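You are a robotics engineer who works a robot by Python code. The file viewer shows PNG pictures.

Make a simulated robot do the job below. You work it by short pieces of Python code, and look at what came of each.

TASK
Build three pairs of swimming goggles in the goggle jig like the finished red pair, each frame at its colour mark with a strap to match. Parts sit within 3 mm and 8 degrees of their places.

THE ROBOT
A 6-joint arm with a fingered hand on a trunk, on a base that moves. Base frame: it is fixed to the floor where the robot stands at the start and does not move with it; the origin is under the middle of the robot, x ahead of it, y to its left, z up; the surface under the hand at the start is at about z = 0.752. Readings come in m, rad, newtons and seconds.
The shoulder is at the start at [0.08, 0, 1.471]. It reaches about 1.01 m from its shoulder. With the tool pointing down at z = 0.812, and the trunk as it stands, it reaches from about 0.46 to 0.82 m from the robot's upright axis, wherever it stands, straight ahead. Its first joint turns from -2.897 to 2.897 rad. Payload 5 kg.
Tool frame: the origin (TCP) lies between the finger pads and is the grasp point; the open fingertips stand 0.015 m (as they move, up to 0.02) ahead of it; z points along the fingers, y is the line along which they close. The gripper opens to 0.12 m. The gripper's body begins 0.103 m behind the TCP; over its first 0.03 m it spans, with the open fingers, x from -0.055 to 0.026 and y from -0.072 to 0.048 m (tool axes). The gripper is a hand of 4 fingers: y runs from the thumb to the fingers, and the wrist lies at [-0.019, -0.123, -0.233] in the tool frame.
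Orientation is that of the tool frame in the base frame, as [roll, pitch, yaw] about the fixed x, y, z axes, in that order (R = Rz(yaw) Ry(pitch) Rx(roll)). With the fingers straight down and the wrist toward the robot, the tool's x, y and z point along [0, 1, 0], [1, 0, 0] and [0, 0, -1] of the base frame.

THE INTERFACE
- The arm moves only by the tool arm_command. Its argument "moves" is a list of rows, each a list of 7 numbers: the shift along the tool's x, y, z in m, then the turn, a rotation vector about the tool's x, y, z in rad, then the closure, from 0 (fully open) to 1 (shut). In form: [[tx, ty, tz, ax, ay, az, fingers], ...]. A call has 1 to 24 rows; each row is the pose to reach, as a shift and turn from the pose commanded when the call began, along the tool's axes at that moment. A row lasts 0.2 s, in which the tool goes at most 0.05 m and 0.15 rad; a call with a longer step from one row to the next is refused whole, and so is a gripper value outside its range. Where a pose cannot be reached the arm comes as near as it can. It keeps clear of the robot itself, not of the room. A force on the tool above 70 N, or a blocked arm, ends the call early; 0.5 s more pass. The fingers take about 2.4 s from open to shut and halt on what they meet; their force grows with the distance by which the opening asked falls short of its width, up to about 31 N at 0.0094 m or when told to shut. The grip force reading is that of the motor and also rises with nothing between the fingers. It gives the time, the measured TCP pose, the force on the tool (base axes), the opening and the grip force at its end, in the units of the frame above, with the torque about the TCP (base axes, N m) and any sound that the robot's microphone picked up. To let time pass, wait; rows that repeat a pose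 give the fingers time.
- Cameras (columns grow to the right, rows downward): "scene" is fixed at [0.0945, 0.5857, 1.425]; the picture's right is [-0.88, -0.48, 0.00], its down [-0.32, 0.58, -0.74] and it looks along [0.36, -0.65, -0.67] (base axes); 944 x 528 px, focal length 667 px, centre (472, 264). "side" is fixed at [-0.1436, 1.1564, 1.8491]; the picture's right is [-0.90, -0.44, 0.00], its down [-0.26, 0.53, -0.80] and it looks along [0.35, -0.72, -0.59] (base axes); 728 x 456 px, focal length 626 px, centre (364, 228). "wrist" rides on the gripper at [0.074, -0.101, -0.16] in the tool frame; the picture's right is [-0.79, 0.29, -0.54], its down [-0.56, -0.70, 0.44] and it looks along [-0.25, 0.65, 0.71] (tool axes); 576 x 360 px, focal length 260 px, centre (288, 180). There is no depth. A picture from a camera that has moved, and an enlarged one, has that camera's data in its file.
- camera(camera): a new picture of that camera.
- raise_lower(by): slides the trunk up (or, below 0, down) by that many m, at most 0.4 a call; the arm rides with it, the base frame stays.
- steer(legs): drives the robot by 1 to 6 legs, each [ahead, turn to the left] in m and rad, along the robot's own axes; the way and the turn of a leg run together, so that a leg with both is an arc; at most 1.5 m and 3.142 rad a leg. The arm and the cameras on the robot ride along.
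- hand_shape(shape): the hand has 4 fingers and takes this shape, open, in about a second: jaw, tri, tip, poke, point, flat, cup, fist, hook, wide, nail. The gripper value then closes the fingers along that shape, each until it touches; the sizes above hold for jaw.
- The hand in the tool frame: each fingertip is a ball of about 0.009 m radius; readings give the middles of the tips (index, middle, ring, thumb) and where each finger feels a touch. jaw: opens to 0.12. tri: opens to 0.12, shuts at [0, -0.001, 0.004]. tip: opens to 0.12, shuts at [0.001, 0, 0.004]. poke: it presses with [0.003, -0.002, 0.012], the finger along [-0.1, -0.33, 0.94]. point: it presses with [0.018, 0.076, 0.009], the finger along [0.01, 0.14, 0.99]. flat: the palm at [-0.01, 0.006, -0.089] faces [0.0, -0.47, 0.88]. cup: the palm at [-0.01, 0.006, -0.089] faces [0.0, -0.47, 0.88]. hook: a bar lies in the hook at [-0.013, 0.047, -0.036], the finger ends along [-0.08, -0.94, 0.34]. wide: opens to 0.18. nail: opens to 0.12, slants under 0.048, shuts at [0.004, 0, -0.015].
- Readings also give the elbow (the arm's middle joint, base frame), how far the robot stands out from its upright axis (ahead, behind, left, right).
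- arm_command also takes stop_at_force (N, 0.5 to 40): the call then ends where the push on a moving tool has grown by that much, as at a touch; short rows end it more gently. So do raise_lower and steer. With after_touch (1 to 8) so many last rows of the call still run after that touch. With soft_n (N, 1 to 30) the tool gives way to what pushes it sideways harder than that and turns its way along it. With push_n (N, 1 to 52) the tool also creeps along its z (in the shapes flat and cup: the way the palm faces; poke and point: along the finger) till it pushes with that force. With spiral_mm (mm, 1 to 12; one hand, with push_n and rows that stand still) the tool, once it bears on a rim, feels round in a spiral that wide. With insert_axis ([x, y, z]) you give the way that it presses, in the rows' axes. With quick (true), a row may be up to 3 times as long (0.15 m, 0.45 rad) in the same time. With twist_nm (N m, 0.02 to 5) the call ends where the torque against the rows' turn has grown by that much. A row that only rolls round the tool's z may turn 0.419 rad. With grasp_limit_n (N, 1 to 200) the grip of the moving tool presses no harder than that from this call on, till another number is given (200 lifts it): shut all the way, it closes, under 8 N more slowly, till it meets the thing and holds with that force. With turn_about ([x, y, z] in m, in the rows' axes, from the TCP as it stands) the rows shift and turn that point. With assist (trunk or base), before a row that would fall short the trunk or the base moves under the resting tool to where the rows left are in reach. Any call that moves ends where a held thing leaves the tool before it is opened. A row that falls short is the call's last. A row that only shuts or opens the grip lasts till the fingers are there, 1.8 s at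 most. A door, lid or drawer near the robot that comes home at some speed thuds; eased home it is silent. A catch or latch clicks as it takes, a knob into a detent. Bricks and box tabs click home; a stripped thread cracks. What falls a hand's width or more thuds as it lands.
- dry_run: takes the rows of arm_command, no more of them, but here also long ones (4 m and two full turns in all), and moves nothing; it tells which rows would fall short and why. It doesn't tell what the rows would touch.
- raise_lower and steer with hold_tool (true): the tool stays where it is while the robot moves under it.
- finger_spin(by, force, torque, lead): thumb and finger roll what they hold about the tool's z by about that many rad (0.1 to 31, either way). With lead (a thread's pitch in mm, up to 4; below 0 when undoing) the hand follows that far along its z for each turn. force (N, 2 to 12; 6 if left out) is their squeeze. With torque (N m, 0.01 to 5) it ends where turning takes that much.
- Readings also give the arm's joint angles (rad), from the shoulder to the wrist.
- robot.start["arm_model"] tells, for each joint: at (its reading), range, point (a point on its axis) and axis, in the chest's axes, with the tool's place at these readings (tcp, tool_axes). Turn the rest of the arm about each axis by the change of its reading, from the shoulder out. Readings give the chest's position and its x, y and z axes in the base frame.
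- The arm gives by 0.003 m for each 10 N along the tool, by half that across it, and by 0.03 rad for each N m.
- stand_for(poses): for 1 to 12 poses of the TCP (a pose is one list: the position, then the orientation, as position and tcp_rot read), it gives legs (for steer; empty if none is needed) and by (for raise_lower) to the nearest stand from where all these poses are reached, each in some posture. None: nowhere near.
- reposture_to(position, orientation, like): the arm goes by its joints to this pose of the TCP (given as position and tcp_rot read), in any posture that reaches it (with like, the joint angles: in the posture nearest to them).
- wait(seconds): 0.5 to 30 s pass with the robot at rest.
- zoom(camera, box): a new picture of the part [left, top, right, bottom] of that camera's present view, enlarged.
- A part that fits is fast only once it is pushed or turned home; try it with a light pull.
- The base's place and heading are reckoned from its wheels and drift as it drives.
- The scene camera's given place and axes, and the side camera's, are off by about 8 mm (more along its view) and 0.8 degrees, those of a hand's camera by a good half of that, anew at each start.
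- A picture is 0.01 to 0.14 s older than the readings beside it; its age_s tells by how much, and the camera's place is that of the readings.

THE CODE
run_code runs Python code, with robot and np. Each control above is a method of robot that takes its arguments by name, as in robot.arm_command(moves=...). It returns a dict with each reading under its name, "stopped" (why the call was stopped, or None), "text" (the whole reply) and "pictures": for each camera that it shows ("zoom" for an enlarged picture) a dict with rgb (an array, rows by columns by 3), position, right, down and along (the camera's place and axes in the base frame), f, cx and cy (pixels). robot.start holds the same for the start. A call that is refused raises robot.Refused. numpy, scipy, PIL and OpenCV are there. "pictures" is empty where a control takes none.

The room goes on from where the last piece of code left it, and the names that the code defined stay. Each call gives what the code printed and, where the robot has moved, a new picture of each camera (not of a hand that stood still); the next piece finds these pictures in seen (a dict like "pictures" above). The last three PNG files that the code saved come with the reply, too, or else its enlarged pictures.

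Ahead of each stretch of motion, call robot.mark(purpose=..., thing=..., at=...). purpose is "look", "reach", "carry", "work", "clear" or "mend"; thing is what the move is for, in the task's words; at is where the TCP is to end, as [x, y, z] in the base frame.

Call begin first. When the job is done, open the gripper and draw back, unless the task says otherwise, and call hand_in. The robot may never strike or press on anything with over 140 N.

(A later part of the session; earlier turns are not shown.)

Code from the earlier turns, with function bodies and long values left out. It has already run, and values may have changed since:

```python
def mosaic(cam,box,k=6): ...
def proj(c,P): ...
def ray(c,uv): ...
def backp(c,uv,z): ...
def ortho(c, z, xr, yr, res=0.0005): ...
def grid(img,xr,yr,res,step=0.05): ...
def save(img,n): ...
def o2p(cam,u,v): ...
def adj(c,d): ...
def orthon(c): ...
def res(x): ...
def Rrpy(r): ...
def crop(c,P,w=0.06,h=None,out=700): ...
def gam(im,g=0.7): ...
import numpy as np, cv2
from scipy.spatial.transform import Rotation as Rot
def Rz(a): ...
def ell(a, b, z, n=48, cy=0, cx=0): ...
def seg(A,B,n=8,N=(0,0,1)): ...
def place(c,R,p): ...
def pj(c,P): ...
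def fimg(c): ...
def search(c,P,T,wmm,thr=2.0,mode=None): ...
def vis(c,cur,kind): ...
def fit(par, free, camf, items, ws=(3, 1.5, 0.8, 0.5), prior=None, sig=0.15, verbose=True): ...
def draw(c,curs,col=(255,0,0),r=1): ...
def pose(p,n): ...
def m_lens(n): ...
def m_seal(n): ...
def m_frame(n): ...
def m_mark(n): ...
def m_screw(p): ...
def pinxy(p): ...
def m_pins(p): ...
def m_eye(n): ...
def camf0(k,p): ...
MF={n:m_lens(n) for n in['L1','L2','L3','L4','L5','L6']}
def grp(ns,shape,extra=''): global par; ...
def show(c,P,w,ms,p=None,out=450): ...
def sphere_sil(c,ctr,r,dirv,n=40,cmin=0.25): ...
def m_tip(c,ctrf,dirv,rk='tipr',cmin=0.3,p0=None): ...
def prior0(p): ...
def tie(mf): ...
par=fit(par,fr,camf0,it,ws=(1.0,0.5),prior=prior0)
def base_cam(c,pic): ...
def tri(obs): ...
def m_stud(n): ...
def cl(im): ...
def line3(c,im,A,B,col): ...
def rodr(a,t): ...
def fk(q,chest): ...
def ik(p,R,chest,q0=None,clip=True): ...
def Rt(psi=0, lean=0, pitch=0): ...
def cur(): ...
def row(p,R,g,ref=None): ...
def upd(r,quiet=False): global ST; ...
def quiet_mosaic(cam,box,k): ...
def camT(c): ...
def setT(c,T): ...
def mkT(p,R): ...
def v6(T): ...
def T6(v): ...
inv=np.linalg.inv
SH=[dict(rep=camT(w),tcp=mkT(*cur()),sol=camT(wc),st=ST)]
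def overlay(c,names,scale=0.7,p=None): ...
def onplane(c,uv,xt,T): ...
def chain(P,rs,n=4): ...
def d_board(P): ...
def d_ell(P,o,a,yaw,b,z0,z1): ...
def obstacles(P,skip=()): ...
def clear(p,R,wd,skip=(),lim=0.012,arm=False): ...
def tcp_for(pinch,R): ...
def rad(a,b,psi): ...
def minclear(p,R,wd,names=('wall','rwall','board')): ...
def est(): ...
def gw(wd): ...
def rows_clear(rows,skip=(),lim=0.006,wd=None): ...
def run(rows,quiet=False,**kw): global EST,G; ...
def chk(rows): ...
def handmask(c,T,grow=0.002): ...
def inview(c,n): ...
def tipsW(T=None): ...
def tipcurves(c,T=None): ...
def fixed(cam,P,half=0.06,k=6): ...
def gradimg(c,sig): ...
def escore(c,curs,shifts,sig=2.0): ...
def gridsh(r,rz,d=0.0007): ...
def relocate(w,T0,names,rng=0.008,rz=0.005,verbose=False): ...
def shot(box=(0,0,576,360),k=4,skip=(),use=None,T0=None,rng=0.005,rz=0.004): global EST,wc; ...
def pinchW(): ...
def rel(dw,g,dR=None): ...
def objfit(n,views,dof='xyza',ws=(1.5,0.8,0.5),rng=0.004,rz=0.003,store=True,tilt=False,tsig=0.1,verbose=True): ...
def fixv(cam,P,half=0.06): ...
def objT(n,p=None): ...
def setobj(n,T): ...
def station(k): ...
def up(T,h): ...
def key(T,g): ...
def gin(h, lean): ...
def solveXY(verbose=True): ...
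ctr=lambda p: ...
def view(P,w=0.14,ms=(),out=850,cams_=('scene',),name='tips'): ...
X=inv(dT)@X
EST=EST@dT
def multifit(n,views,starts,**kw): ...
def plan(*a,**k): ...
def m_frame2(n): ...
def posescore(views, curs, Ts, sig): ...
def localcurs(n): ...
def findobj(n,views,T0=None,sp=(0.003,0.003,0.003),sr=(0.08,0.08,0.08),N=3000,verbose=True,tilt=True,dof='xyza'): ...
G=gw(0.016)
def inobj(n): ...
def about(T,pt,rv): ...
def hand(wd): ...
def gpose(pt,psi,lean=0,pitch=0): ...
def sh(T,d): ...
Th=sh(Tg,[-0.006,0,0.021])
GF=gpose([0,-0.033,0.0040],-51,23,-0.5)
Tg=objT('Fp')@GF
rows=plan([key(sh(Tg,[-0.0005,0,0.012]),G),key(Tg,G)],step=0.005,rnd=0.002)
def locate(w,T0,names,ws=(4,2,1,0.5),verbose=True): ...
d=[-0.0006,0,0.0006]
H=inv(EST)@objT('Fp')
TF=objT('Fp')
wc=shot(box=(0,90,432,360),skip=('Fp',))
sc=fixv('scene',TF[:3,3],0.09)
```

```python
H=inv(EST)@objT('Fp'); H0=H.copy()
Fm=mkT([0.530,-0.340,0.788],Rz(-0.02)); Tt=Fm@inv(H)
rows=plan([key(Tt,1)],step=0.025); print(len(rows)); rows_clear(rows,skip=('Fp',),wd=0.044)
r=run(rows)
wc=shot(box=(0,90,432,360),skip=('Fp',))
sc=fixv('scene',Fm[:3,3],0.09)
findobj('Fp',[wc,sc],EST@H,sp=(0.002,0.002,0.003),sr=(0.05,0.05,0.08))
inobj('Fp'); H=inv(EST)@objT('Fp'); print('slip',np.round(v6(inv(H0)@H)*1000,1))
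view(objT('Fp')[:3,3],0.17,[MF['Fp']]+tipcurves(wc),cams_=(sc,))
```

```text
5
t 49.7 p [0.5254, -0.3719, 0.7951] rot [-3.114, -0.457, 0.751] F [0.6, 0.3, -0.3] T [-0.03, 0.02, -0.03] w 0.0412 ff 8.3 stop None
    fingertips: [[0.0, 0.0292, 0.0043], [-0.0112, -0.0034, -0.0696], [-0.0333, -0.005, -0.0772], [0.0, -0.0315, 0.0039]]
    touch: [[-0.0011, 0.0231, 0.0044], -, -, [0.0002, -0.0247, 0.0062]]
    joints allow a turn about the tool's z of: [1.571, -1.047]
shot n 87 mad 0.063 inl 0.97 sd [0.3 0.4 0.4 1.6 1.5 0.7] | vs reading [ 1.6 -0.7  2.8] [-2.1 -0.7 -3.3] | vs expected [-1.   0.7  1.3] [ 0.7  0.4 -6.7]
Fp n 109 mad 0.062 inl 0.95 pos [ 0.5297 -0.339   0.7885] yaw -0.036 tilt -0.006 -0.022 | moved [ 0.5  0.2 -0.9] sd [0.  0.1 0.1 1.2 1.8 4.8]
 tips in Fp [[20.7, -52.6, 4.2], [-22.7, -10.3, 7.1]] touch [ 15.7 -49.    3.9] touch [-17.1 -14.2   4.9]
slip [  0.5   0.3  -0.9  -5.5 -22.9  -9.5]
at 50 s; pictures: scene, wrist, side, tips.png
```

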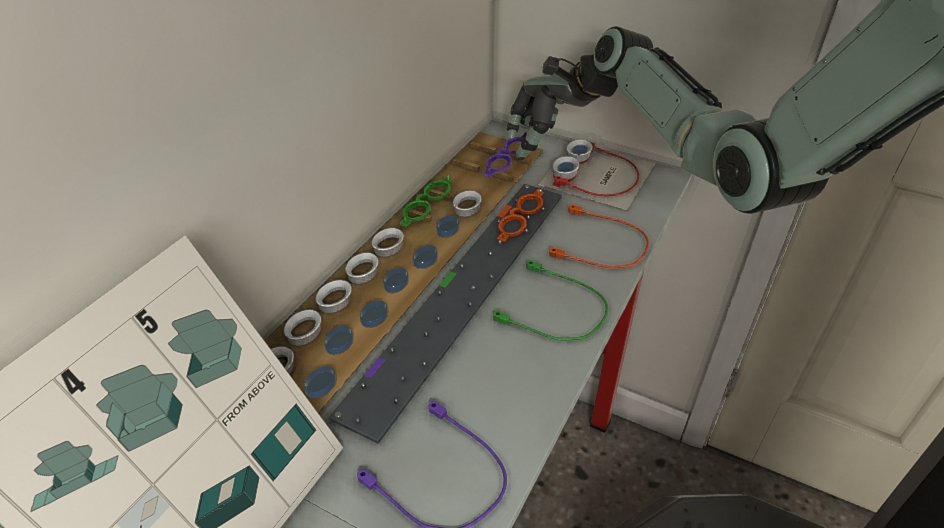

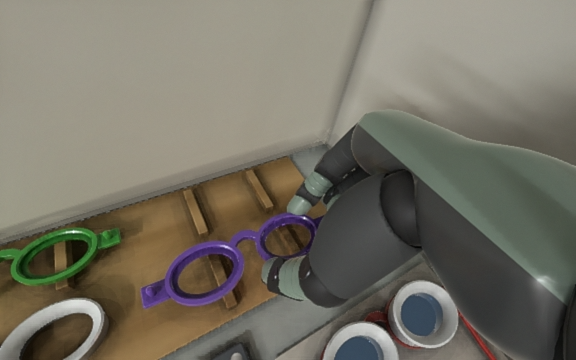

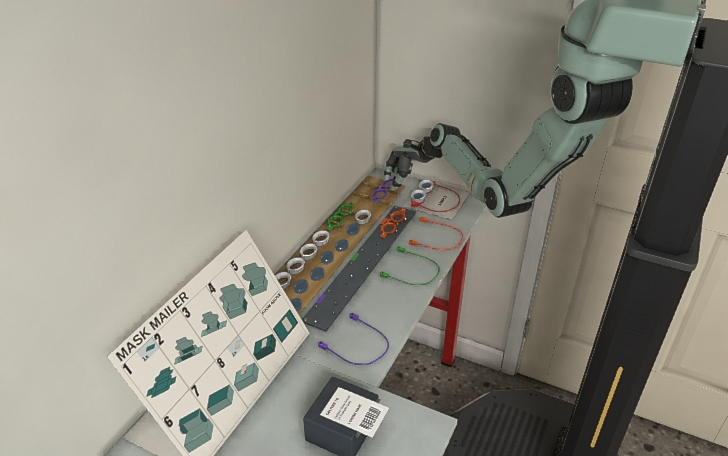

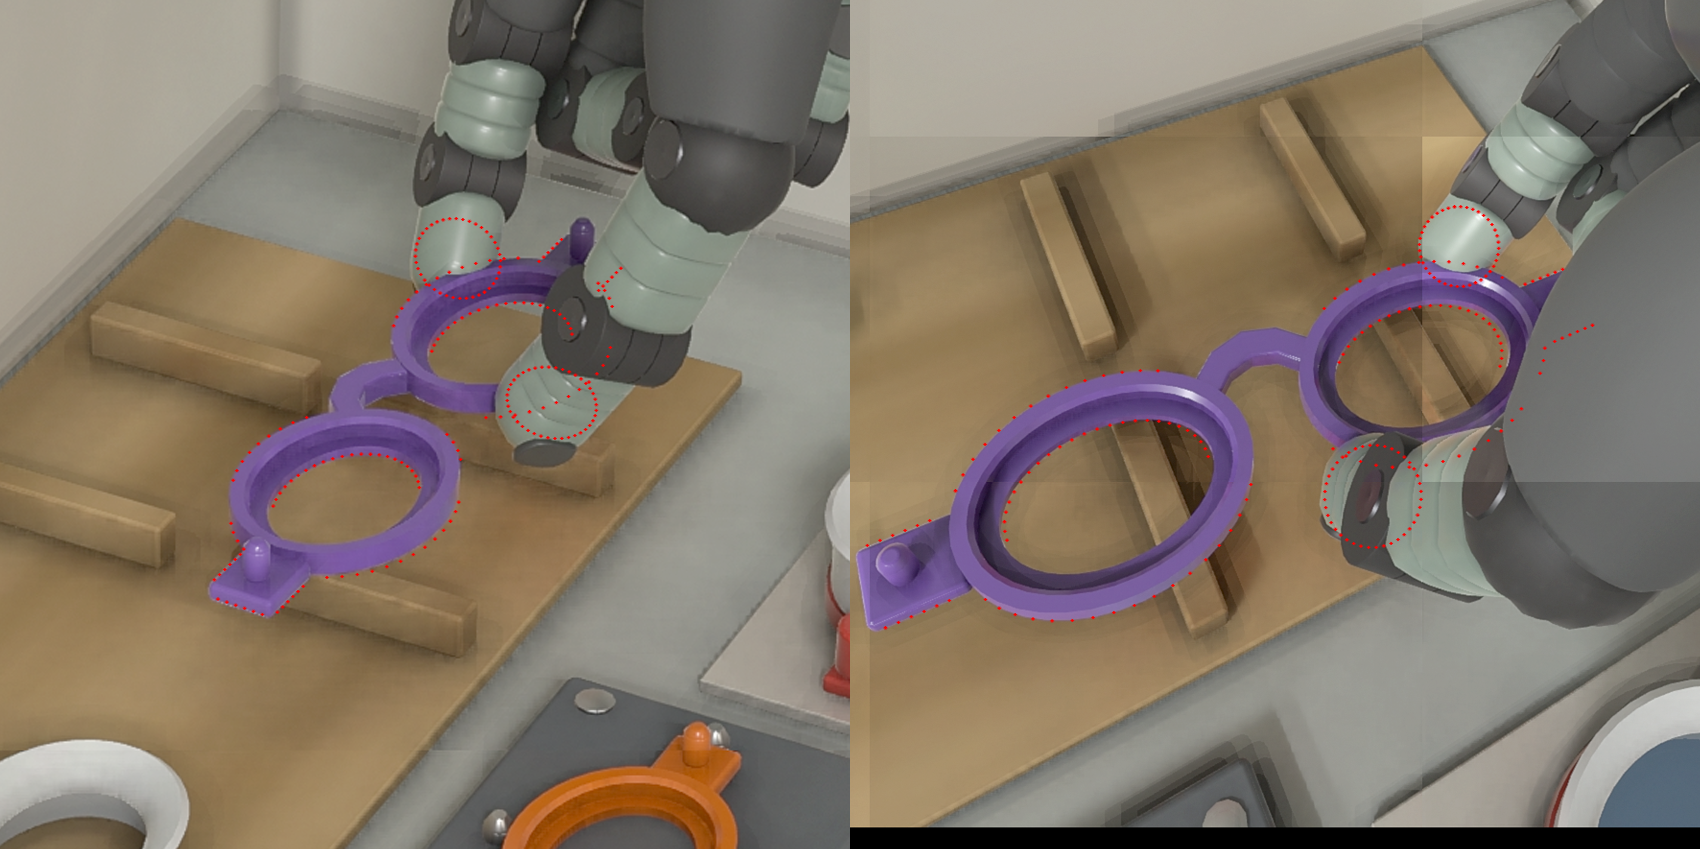

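```python
Fh=up(station('p'),0.015); Tt=Fh@inv(H)
a=sh(Tt,[0.015,-0.40,0.025]); b=sh(Tt,[0,-0.03,0.014])
rows=plan([key(a,1),key(b,1),key(Tt,1)],step=0.04,rnd=0.025); print(len(rows)); rows_clear(rows,skip=('Fp',),wd=0.044,lim=0.01)
if chk(rows):
    r=run(rows)
    wc=shot(box=(0,0,432,360),skip=('Fp',),rng=0.006)
    sc=fixv('scene',Fh[:3,3],0.09)
    findobj('Fp',[wc,sc],EST@H,sp=(0.002,0.002,0.003),sr=(0.05,0.05,0.05))
    inobj('Fp')
    print('in station axes',np.round(v6(inv(station('p'))@objT('Fp'))*1000,1))
    view(objT('Fp')[:3,3],0.17,[MF['Fp'],MF['P']],cams_=(sc,))
```

```text
15
  row 15 / 15 surf/nail:6.9
t 53.1 p [0.4417, 0.1218, 0.7822] rot [-3.1, -0.446, 0.78] F [0.1, 0.0, -0.3] T [-0.01, -0.01, -0.01] w 0.0410 ff 8.4 stop None
    fingertips: [[0.0, 0.0292, 0.0043], [-0.0112, -0.0034, -0.0696], [-0.0333, -0.005, -0.0772], [0.0, -0.0315, 0.0039]]
    touch: [[-0.001, 0.0227, 0.0041], -, -, [0.001, -0.0242, 0.0062]]
    joints allow a turn about the tool's z of: [1.396, -3.491]
shot n 534 mad 0.038 inl 0.95 sd [0.1 0.1 0.1 0.2 0.5 0.1] | vs reading [1.4 0.3 1.6] [1.2 1.1 1. ] | vs expected [-2.8 -0.2  0.2] [-0.3 -4.1  0.2]
Fp n 122 mad 0.057 inl 0.96 pos [0.4441 0.1557 0.7751] yaw -0.002 tilt -0.016 0.037 | moved [-0.2 -0.1  0.6] sd [0.1 0.1 0.1 1.  1.4 4. ]
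 tips in Fp [[21.1, -52.5, 3.6], [-22.7, -10.4, 5.4]] touch [ 15.7 -48.6   3.5] touch [-16.1 -14.1   3.7]
in station axes [ -3.   -0.3  15.8 -16.1  36.6  -5. ]
at 53 s; pictures: scene, wrist, side, tips.png
```

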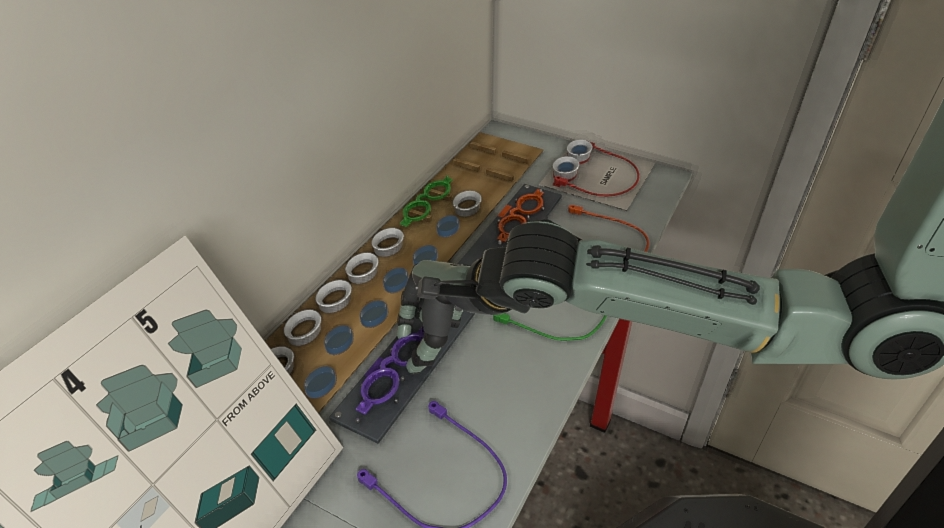

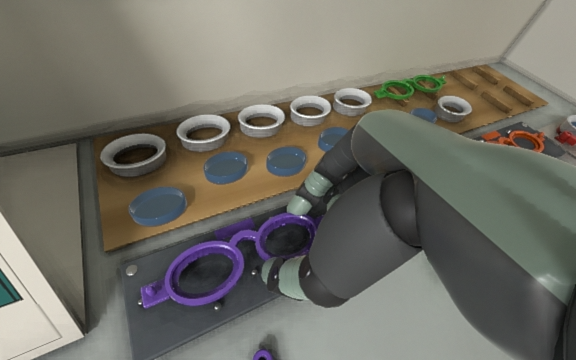

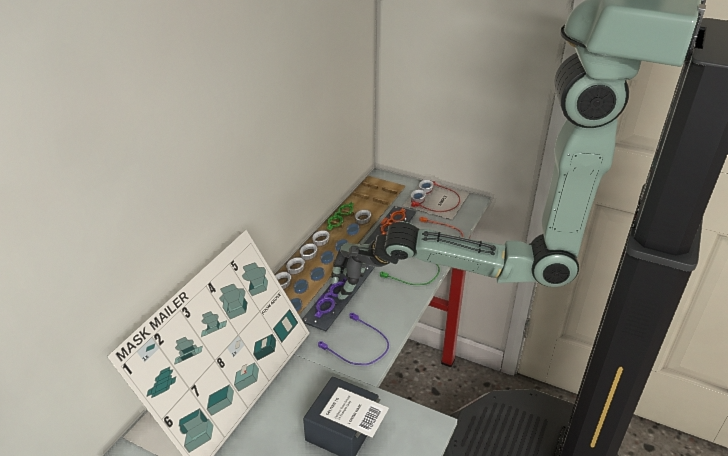

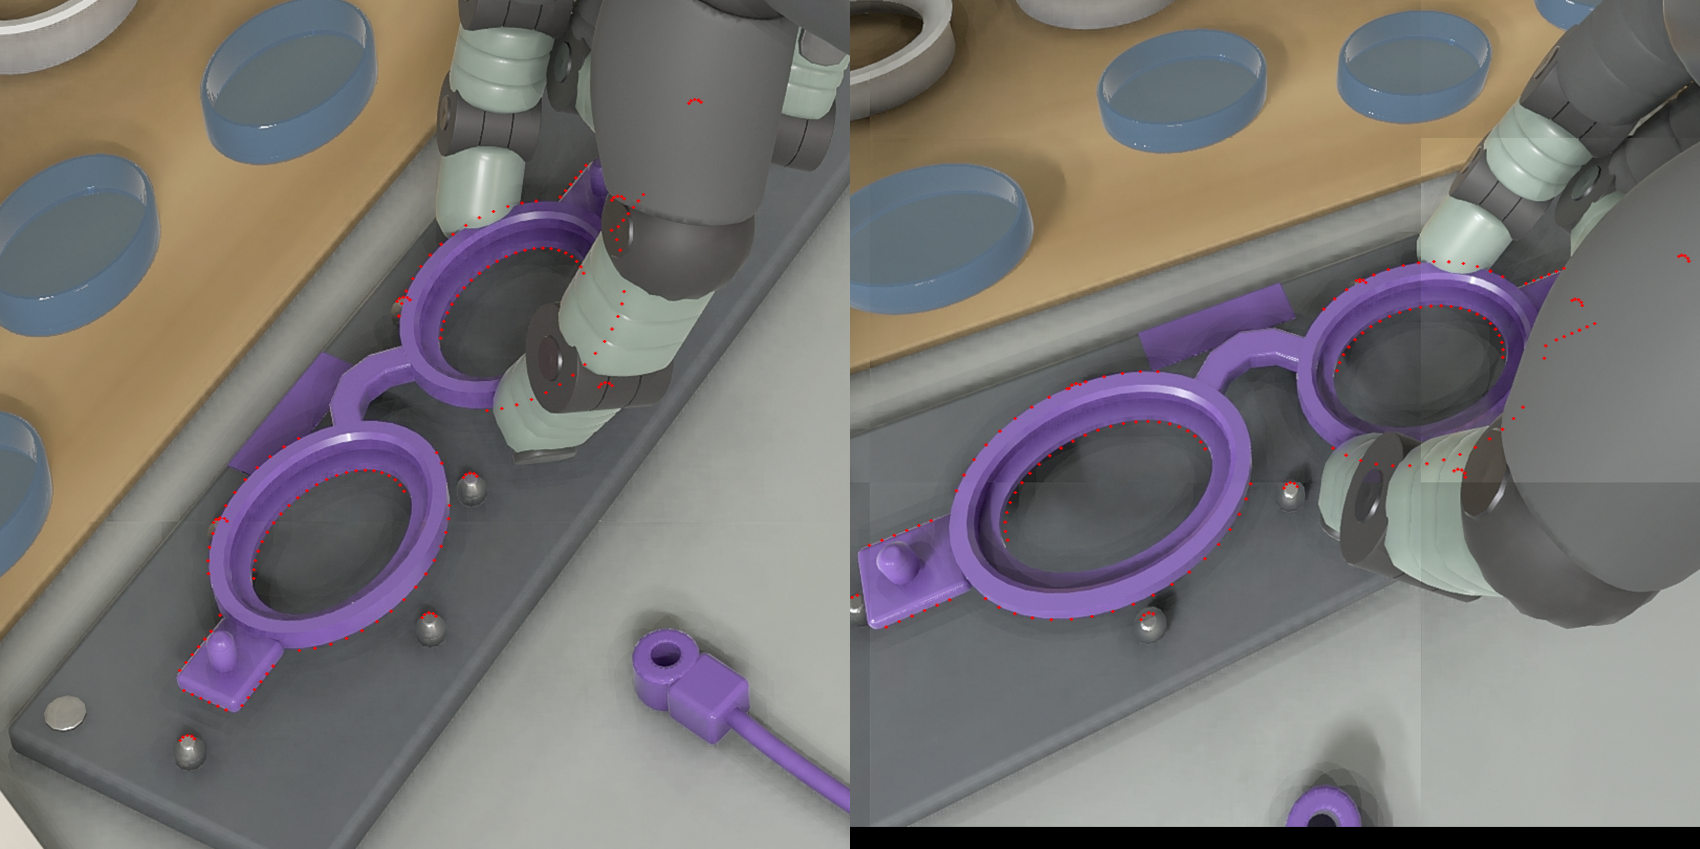

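```python
def setframe(n,k):
    global wc,sc
    H=inv(EST)@objT(n)
    Ft=station(k)@T6(np.array([0,0,0.0056,-0.055,0.01,0]))
    Tt=Ft@inv(H); m=up(Tt,0.005)
    rows=plan([key(m,1),key(Tt,1)],step=0.0045,astep=0.05,rnd=0.001)
    r=run(rows,stop_at_force=3)
    wc=shot(box=(0,0,432,360),skip=(n,))
    sc=fixv('scene',Ft[:3,3],0.09)
    findobj(n,[wc,sc],EST@H,sp=(0.001,0.001,0.002),sr=(0.03,0.03,0.02))
    v=v6(inv(station(k))@objT(n)); print('in station axes',np.round(v*1000,1))
    return v
v=setframe('Fp','p')
if abs(v[0])<0.0012 and abs(v[1])<0.0012 and abs(v[5])<0.015 and v[2]<0.008:
    robot.mark(purpose='clear',thing='purple frame',at=list(EST[:3,3]+[0,0,0.03]))
    d=[-v[0],-v[1],0]
    r=run([rel(d,1.0),rel(d,gw(0.054))])
    wc=shot(box=(0,0,432,360),skip=('Fp',)); sc=fixv('scene',station('p')[:3,3],0.09)
    findobj('Fp',[wc,sc],up(station('p'),0.001),sp=(0.001,0.001,0.002),sr=(0.03,0.03,0.02))
    print('in station axes',np.round(v6(inv(station('p'))@objT('Fp'))*1000,1))
view(objT('Fp')[:3,3],0.17,[MF['Fp'],MF['P']],cams_=(sc,))
```

```text
t 54.6 p [0.4447, 0.1235, 0.7729] rot [-3.14, -0.434, 0.81] F [-0.1, 0.3, 0.4] T [-0.02, -0.01, 0.02] w 0.0404 ff 8.0 stop stopped in row 4: the force on the tool changed by as much as was asked; the commanded pose now lies on the row's line, as far along as the tool got
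    fingertips: [[0.0002, 0.0286, 0.0046], [-0.0112, -0.0034, -0.0696], [-0.0333, -0.005, -0.0772], [0.001, -0.031, 0.0037]]
    touch: [[-0.0014, 0.0237, 0.0045], -, -, [0.0005, -0.0239, 0.0061]]
    joints allow a turn about the tool's z of: [1.571, -3.665]
    stopped in row 4: the force on the tool changed by as much as was asked; the commanded pose now lies on the row's line, as far along as the tool got
shot n 154 mad 0.111 inl 0.83 sd [0.2 0.1 0.2 0.4 0.9 0.3] | vs reading [ 1.7 -0.8  3.6] [33.8  8.  -7.4] | vs expected [ 0.4 -1.1  2. ] [ -1.3 -10.6   4.5]
Fp n 98 mad 0.072 inl 0.93 pos [0.4484 0.1566 0.7669] yaw -0.016 tilt -0.039 -0.009 | moved [ 1.   0.3 -0.9] sd [0.1 0.1 0.1 1.1 1.6 4.5]
in station axes [  1.4   0.6   7.6 -38.9  -9.5 -18.5]
at 55 s; pictures: scene, wrist, side, tips.png
```

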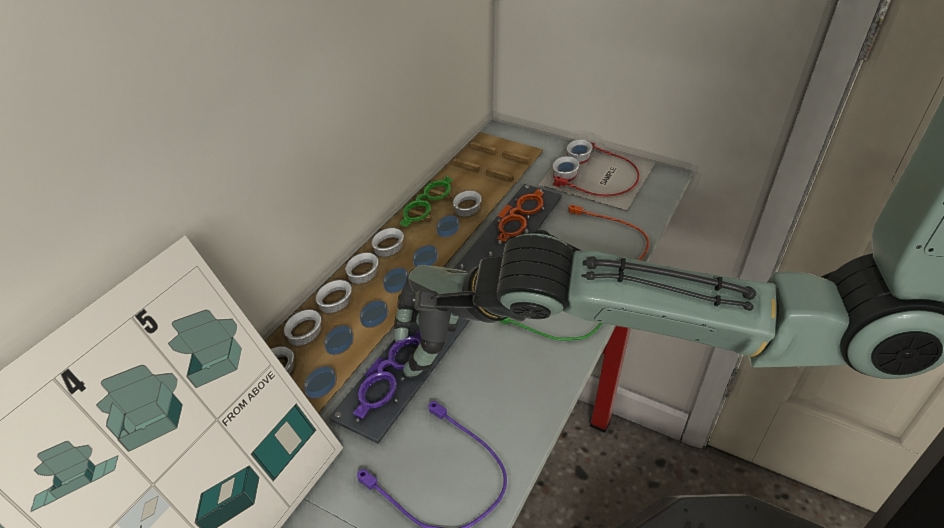

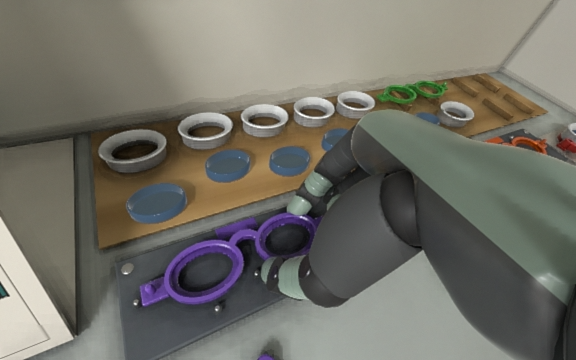

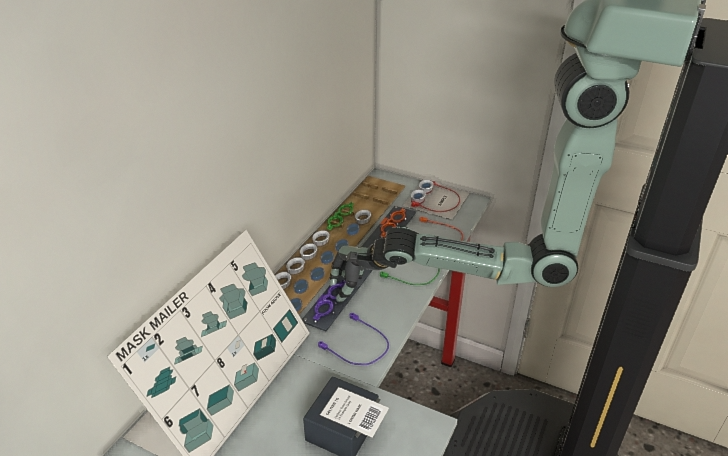

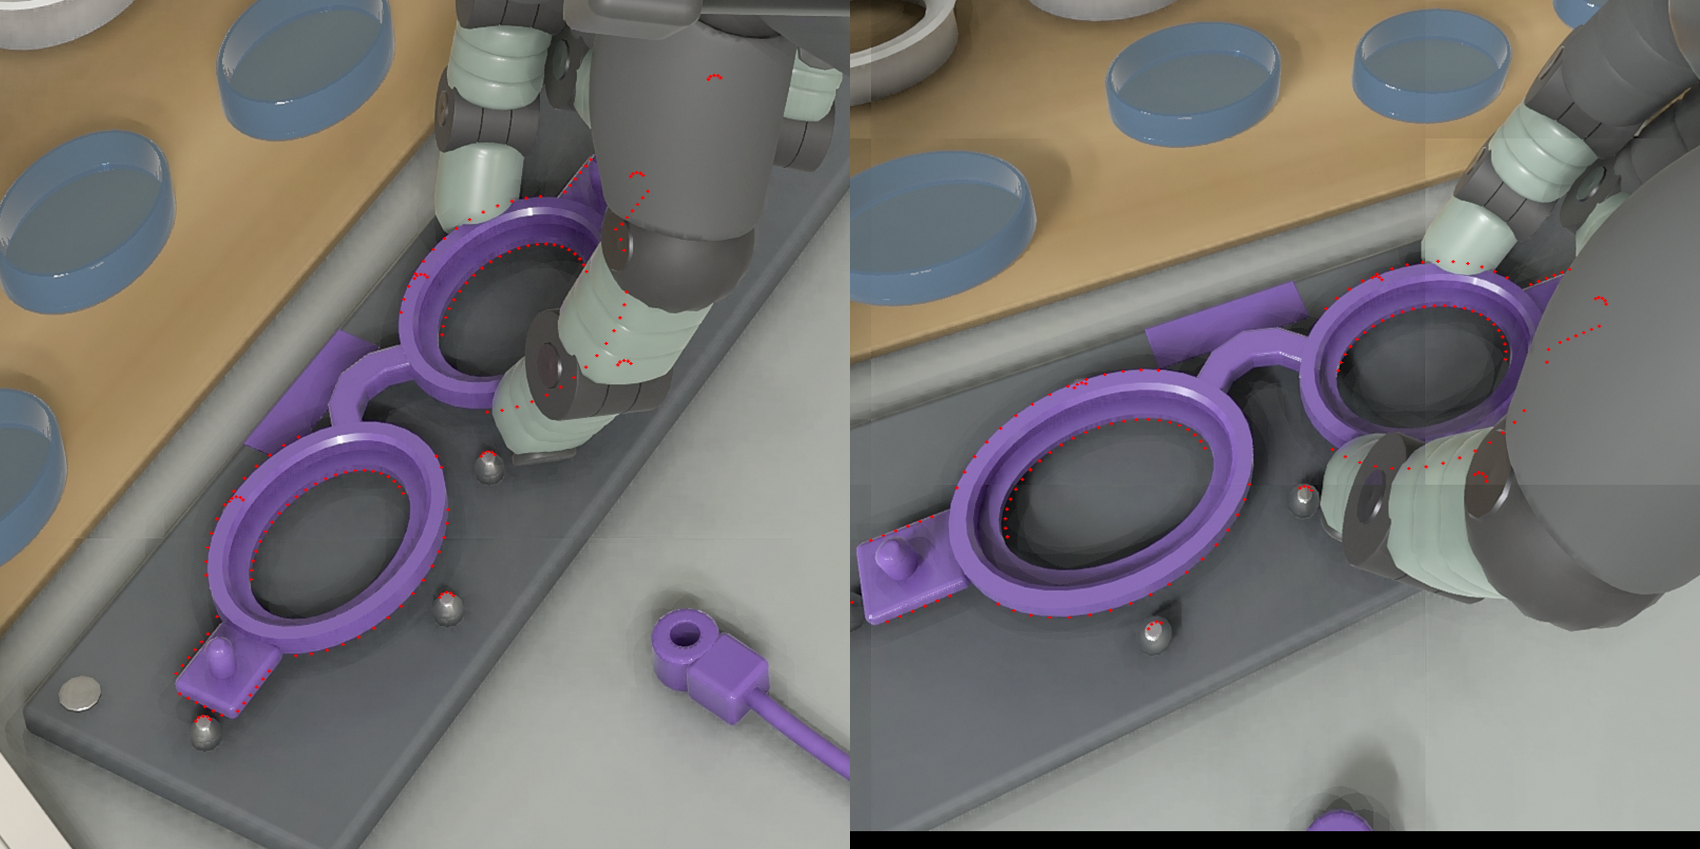

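```python
def run(rows,quiet=False,**kw):
    global EST,G
    rows=np.array(rows,float); before=mkT(*cur())
    r=upd(robot.arm_command(moves=[[float(v) for v in x] for x in rows],**kw),quiet)
    G=float(rows[-1][6])
    if r['stopped'] is None and 'push_n' not in kw and 'soft_n' not in kw: EST=EST@T6(rows[-1][:6])
    else: EST=mkT(EST[:3,3]+np.array(r['position'])-before[:3,3],cur()[1])
    return r
SH.pop()
wc=shot(box=(0,0,432,360),skip=('Fp',),T0=mkT(cur()[0]+[0.002,0,0.002],cur()[1]))
findobj('Fp',[wc,sc],sp=(0.001,0.001,0.002),sr=(0.03,0.03,0.02))
v=v6(inv(station('p'))@objT('Fp')); print('in station axes',np.round(v*1000,1)); inobj('Fp')
print(clear(EST[:3,3],EST[:3,:3],0.042,skip=('Fp',)))
view(objT('Fp')[:3,3],0.17,[MF['Fp'],MF['P']],cams_=(sc,))
```

```text
shot n 484 mad 0.037 inl 0.98 sd [0.1 0.1 0.1 0.2 0.5 0.2] | vs reading [ 2.6 -0.8  2.7] [ 1.3  0.5 -2.7] | vs expected [ 0.9  0.  -1. ] [-32.5  -7.5   4.6]
Fp n 141 mad 0.062 inl 0.96 pos [0.4486 0.1562 0.7665] yaw -0.001 tilt -0.037 0.029 | moved [ 0.2 -0.4 -0.4] sd [0.1 0.  0.1 1.1 1.8 3.5]
in station axes [  1.6   0.2   7.2 -36.5  29.3  -3.9]
 tips in Fp [[20.7, -51.8, 3.6], [-22.2, -10.5, 5.2]] touch [ 16.2 -49.5   3. ] touch [-16.6 -14.9   2.8]
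surf/nail:0.1 pins/nail:1.5
at 55 s; pictures: tips.png
```

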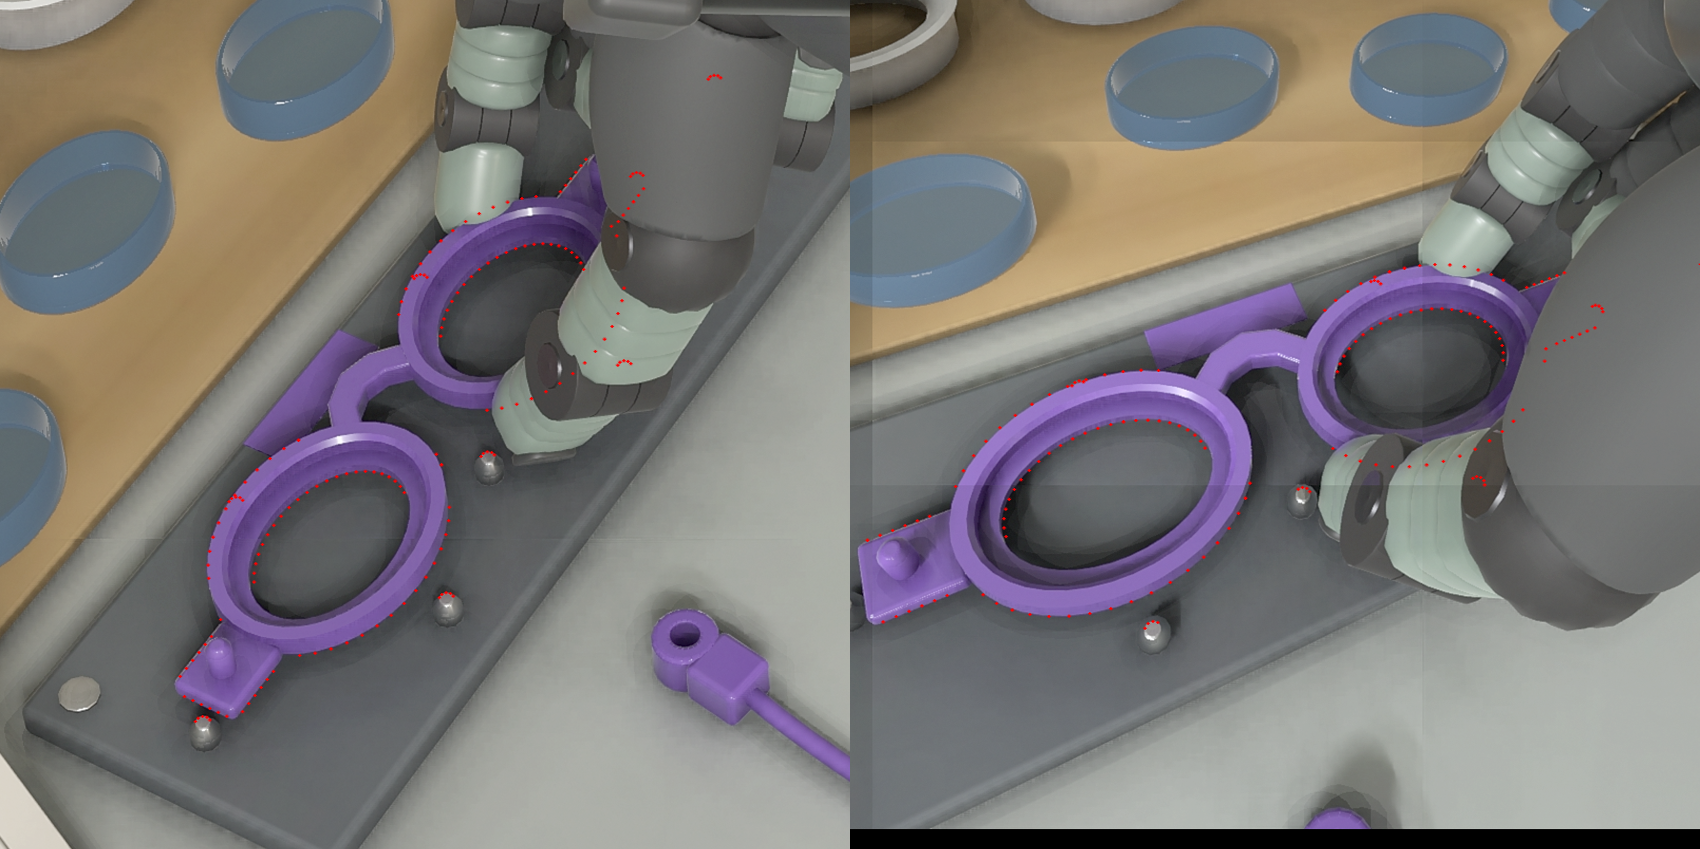

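```python
def release_frame(n,k,v,tilt=-0.025):
    global wc,sc
    H=inv(EST)@objT(n)
    nail=(EST@[0,-0.034,0.014,1])[:3]
    Tt=sh(about(EST,nail,[tilt,0,-v[5]]),[-v[0],-v[1],0.0001])
    w_=v6(inv(station(k))@Tt@H); Tt=sh(Tt,[-w_[0],-w_[1],0])
    r=run([row(*key(Tt,1),est())])
    wc=shot(box=(0,0,432,360),skip=(n,)); sc=fixv('scene',station(k)[:3,3],0.09)
    findobj(n,[wc,sc],EST@H,sp=(0.001,0.001,0.001),sr=(0.02,0.02,0.02))
    v=v6(inv(station(k))@objT(n)); print('in station axes',np.round(v*1000,1)); return v
def open_frame(n,k,v):
    global wc,sc
    robot.mark(purpose='clear',thing={'Fp':'purple','Fg':'green'}[n]+' frame',at=list(EST[:3,3]+[0,0,0.03]))
    d=[-v[0],-v[1],0]
    r=run([rel(d,gw(0.054))])
    wc=shot(box=(0,0,432,360),skip=(n,)); sc=fixv('scene',station(k)[:3,3],0.09)
    findobj(n,[wc,sc],up(station(k),0.001),sp=(0.001,0.001,0.002),sr=(0.03,0.03,0.02))
    print('in station axes',np.round(v6(inv(station(k))@objT(n))*1000,1))
v=release_frame('Fp','p',v)
if abs(v[0])<0.001 and abs(v[1])<0.001 and abs(v[5])<0.015: open_frame('Fp','p',v)
view(objT('Fp')[:3,3],0.17,[MF['Fp'],MF['P']],cams_=(sc,))
```

```text
t 55.2 p [0.4451, 0.1237, 0.7762] rot [3.12, -0.418, 0.818] F [-0.3, 0.1, 0.4] T [0.0, 0.0, 0.0] w 0.0400 ff 8.2 stop None
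    fingertips: [[0.0002, 0.0286, 0.0046], [-0.0112, -0.0034, -0.0696], [-0.0333, -0.005, -0.0772], [-0.0003, -0.0311, 0.003]]
    touch: [[-0.0012, 0.0228, 0.005], -, -, [0.0002, -0.024, 0.0058]]
    joints allow a turn about the tool's z of: [1.571, -3.665]
shot n 499 mad 0.038 inl 0.98 sd [0.1 0.1 0.1 0.2 0.4 0.2] | vs reading [ 0.8 -0.9  0.3] [-1.  -0.7 -1.2] | vs expected [0.  0.1 0.1] [-3.5 -5.6 -3.9]
Fp n 141 mad 0.062 inl 0.98 pos [0.4463 0.1556 0.7657] yaw 0.019 tilt -0.072 0.012 | moved [-0.9 -0.5 -0.7] sd [0.1 0.  0.1 1.  1.6 4. ]
in station axes [ -0.7  -0.4   6.4 -71.7  13.2  15.9]
at 55 s; pictures: scene, wrist, side, tips.png
```

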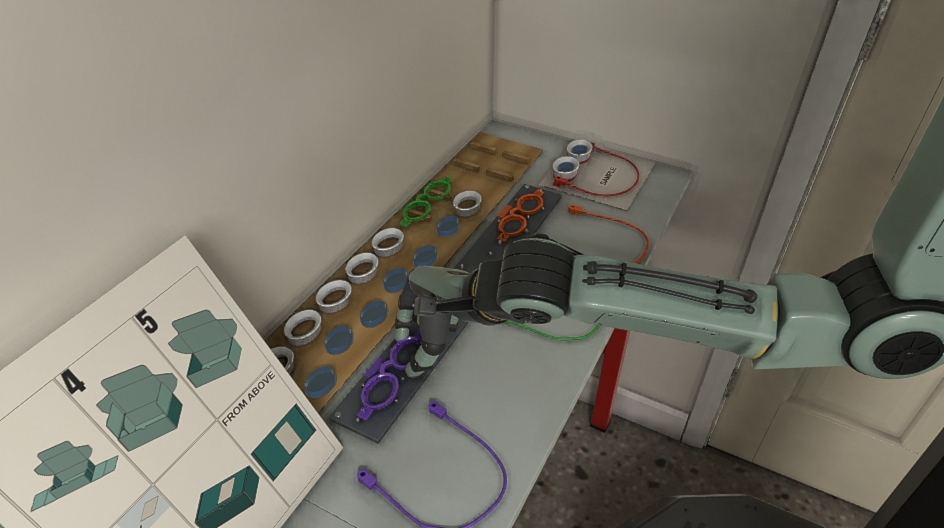

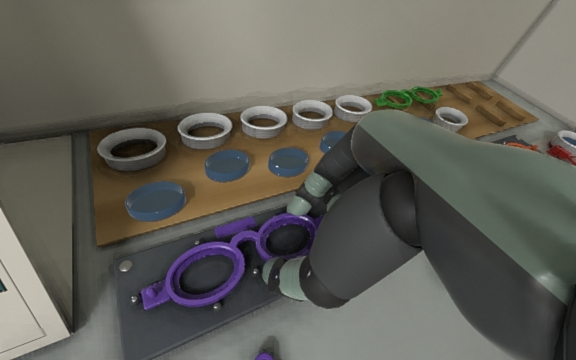

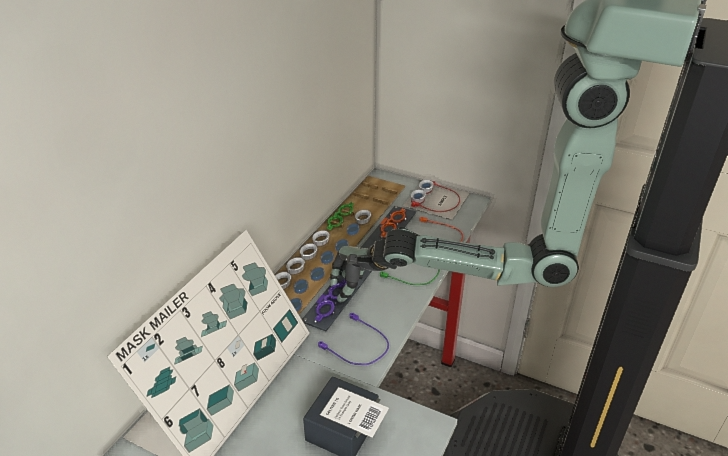

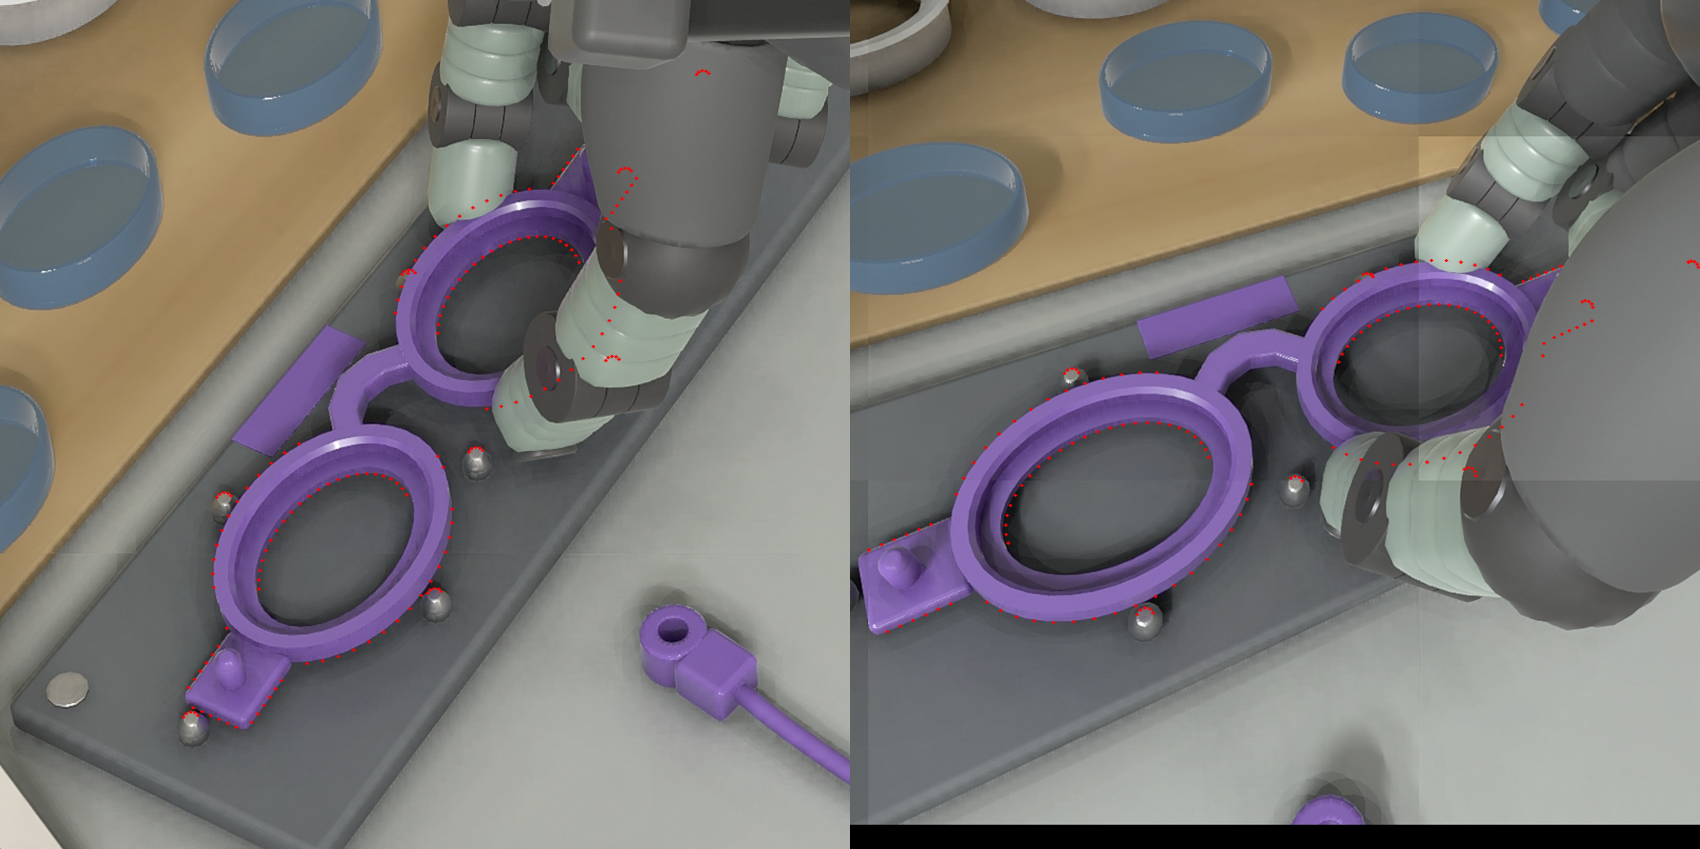

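```python
open_frame('Fp','p',v*0.5)
view(objT('Fp')[:3,3],0.17,[MF['Fp'],MF['P']],cams_=(sc,))
```

```text
t 56.7 p [0.445, 0.1236, 0.7761] rot [3.119, -0.419, 0.82] F [-0.7, 0.3, 0.5] T [0.02, 0.03, 0.04] w 0.0562 ff 0.0 stop None
    fingertips: [[0.0005, 0.0362, 0.0045], [-0.011, -0.0039, -0.0564], [-0.0334, -0.0076, -0.0665], [-0.0006, -0.0404, 0.0023]]
    touch: [-, -, -, [-0.0069, -0.0441, 0.0143]]
    joints allow a turn about the tool's z of: [1.571, -3.665]
shot n 494 mad 0.038 inl 0.98 sd [0.1 0.1 0.1 0.1 0.4 0.2] | vs reading [ 0.7 -0.8  0.3] [ 0.3  0.7 -2.8] | vs expected [-0.5 -0.2 -0.1] [1.4 0.1 0. ]
Fp n 141 mad 0.061 inl 0.98 pos [0.4477 0.1562 0.7597] yaw 0.007 tilt 0.004 -0.014 | moved [ 0.6  0.2 -0.6] sd [0.1 0.  0.1 1.  1.4 4. ]
in station axes [  0.6   0.2   0.4   3.6 -14.3   4.4]
at 57 s; pictures: scene, wrist, side, tips.png
```

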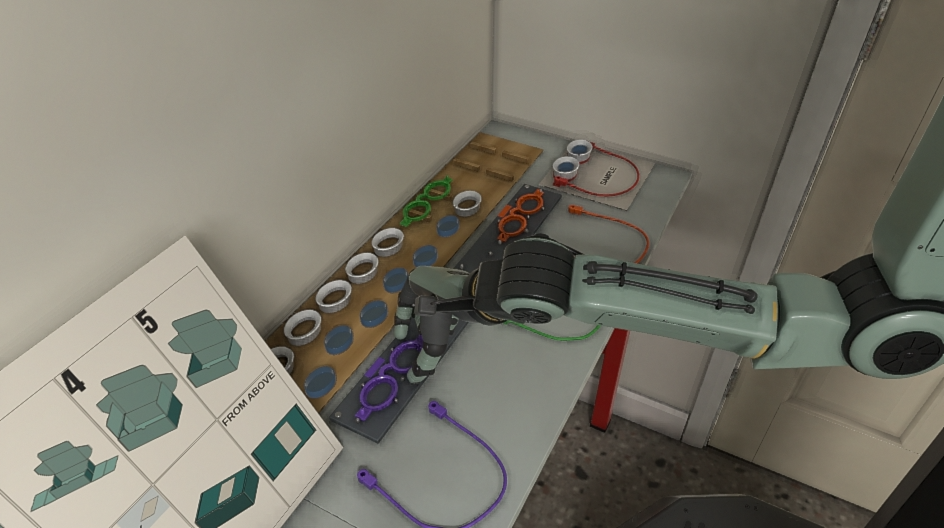

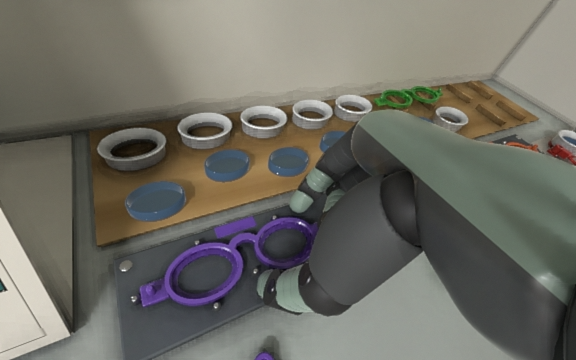

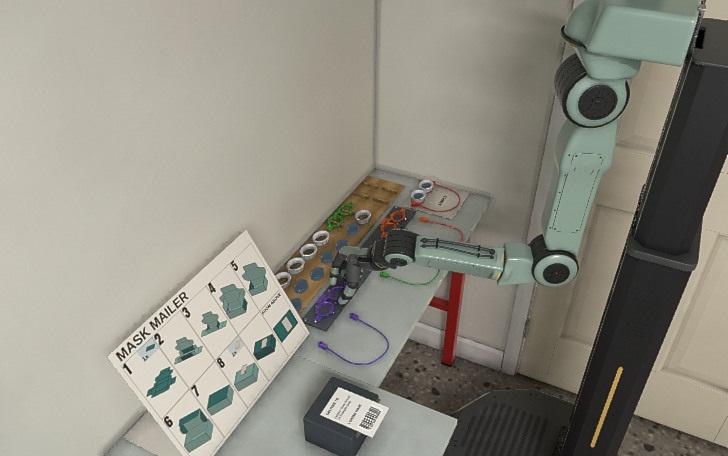

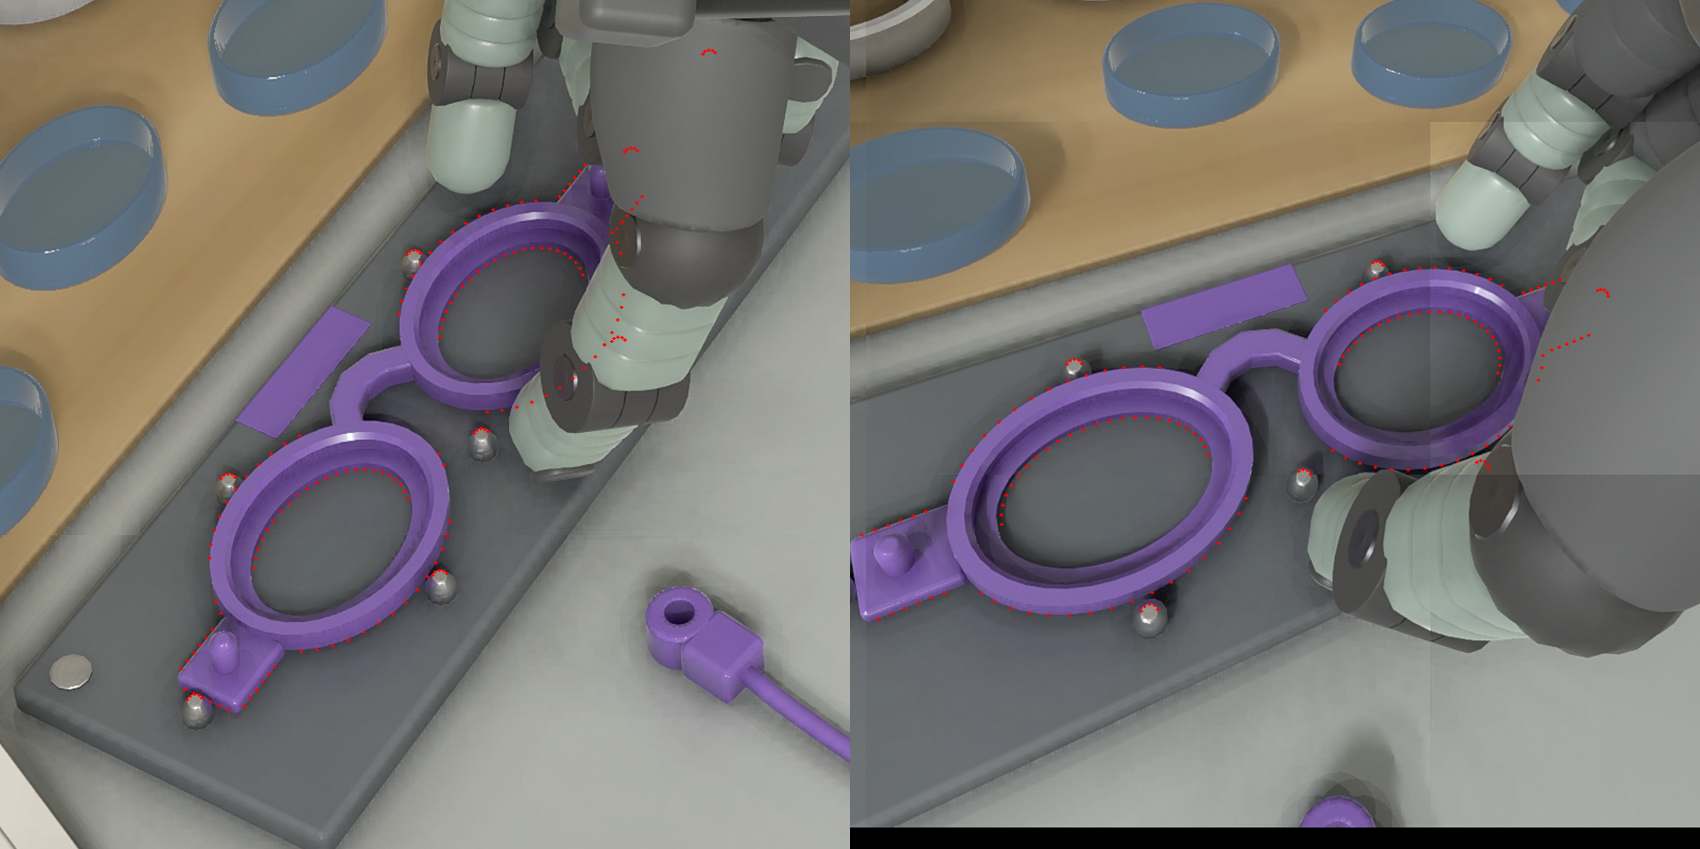

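```python
GF=gpose([0,-0.033,0.0040],-51,23,-0.5)
Tg=objT('Fg')@GF; print(clear(Tg[:3,3],Tg[:3,:3],0.0545,lim=0.015))
Th=sh(Tg,[-0.006,0,0.021])
rows=plan([key(up(EST,0.036),gw(0.0545)),key(sh(Th,[-0.015,0.025,0.016]),gw(0.0545)),key(Th,gw(0.0545))],step=0.04,rnd=0.012); print(len(rows)); rows_clear(rows,lim=0.008)
if chk(rows):
    robot.mark(purpose='reach',thing='green frame',at=list(Tg[:3,3]))
    r=run(rows)
    wc=shot(box=(0,90,432,360),rng=0.006)
    sc=fixv('scene',objT('Fg')[:3,3],0.09)
    inobj('Fg')
    view(pinchW(),0.16,[MF['Fg']]+tipcurves(wc),cams_=(sc,))
```

```text
surf/nail:1.2 Fg/thb:2.2 wall/idx:5.8 S6/thb:6.9
12
t 59.6 p [0.5924, -0.2137, 0.7913] rot [-3.133, -0.401, 0.692] F [0.2, 0.1, 0.4] T [0.01, -0.04, 0.03] w 0.0542 ff 0.0 stop None
    fingertips: [[0.0005, 0.0362, 0.0045], [-0.0107, -0.0034, -0.0562], [-0.033, -0.0082, -0.0645], [0.0001, -0.0369, 0.0024]]
    joints allow a turn about the tool's z of: [1.571, -1.745]
shot n 139 mad 0.059 inl 0.99 sd [0.4 0.2 0.1 1.  1.8 0.4] | vs reading [ 2.7 -0.2  3.1] [-1.4 -2.3 -3. ] | vs expected [ 1.5 -1.1  0. ] [-1.8 -2.1  5.8]
 tips in Fg [[18.7, -61.8, 24.4], [-28.8, -6.2, 26.5]]
at 60 s; pictures: scene, wrist, side, tips.png
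```

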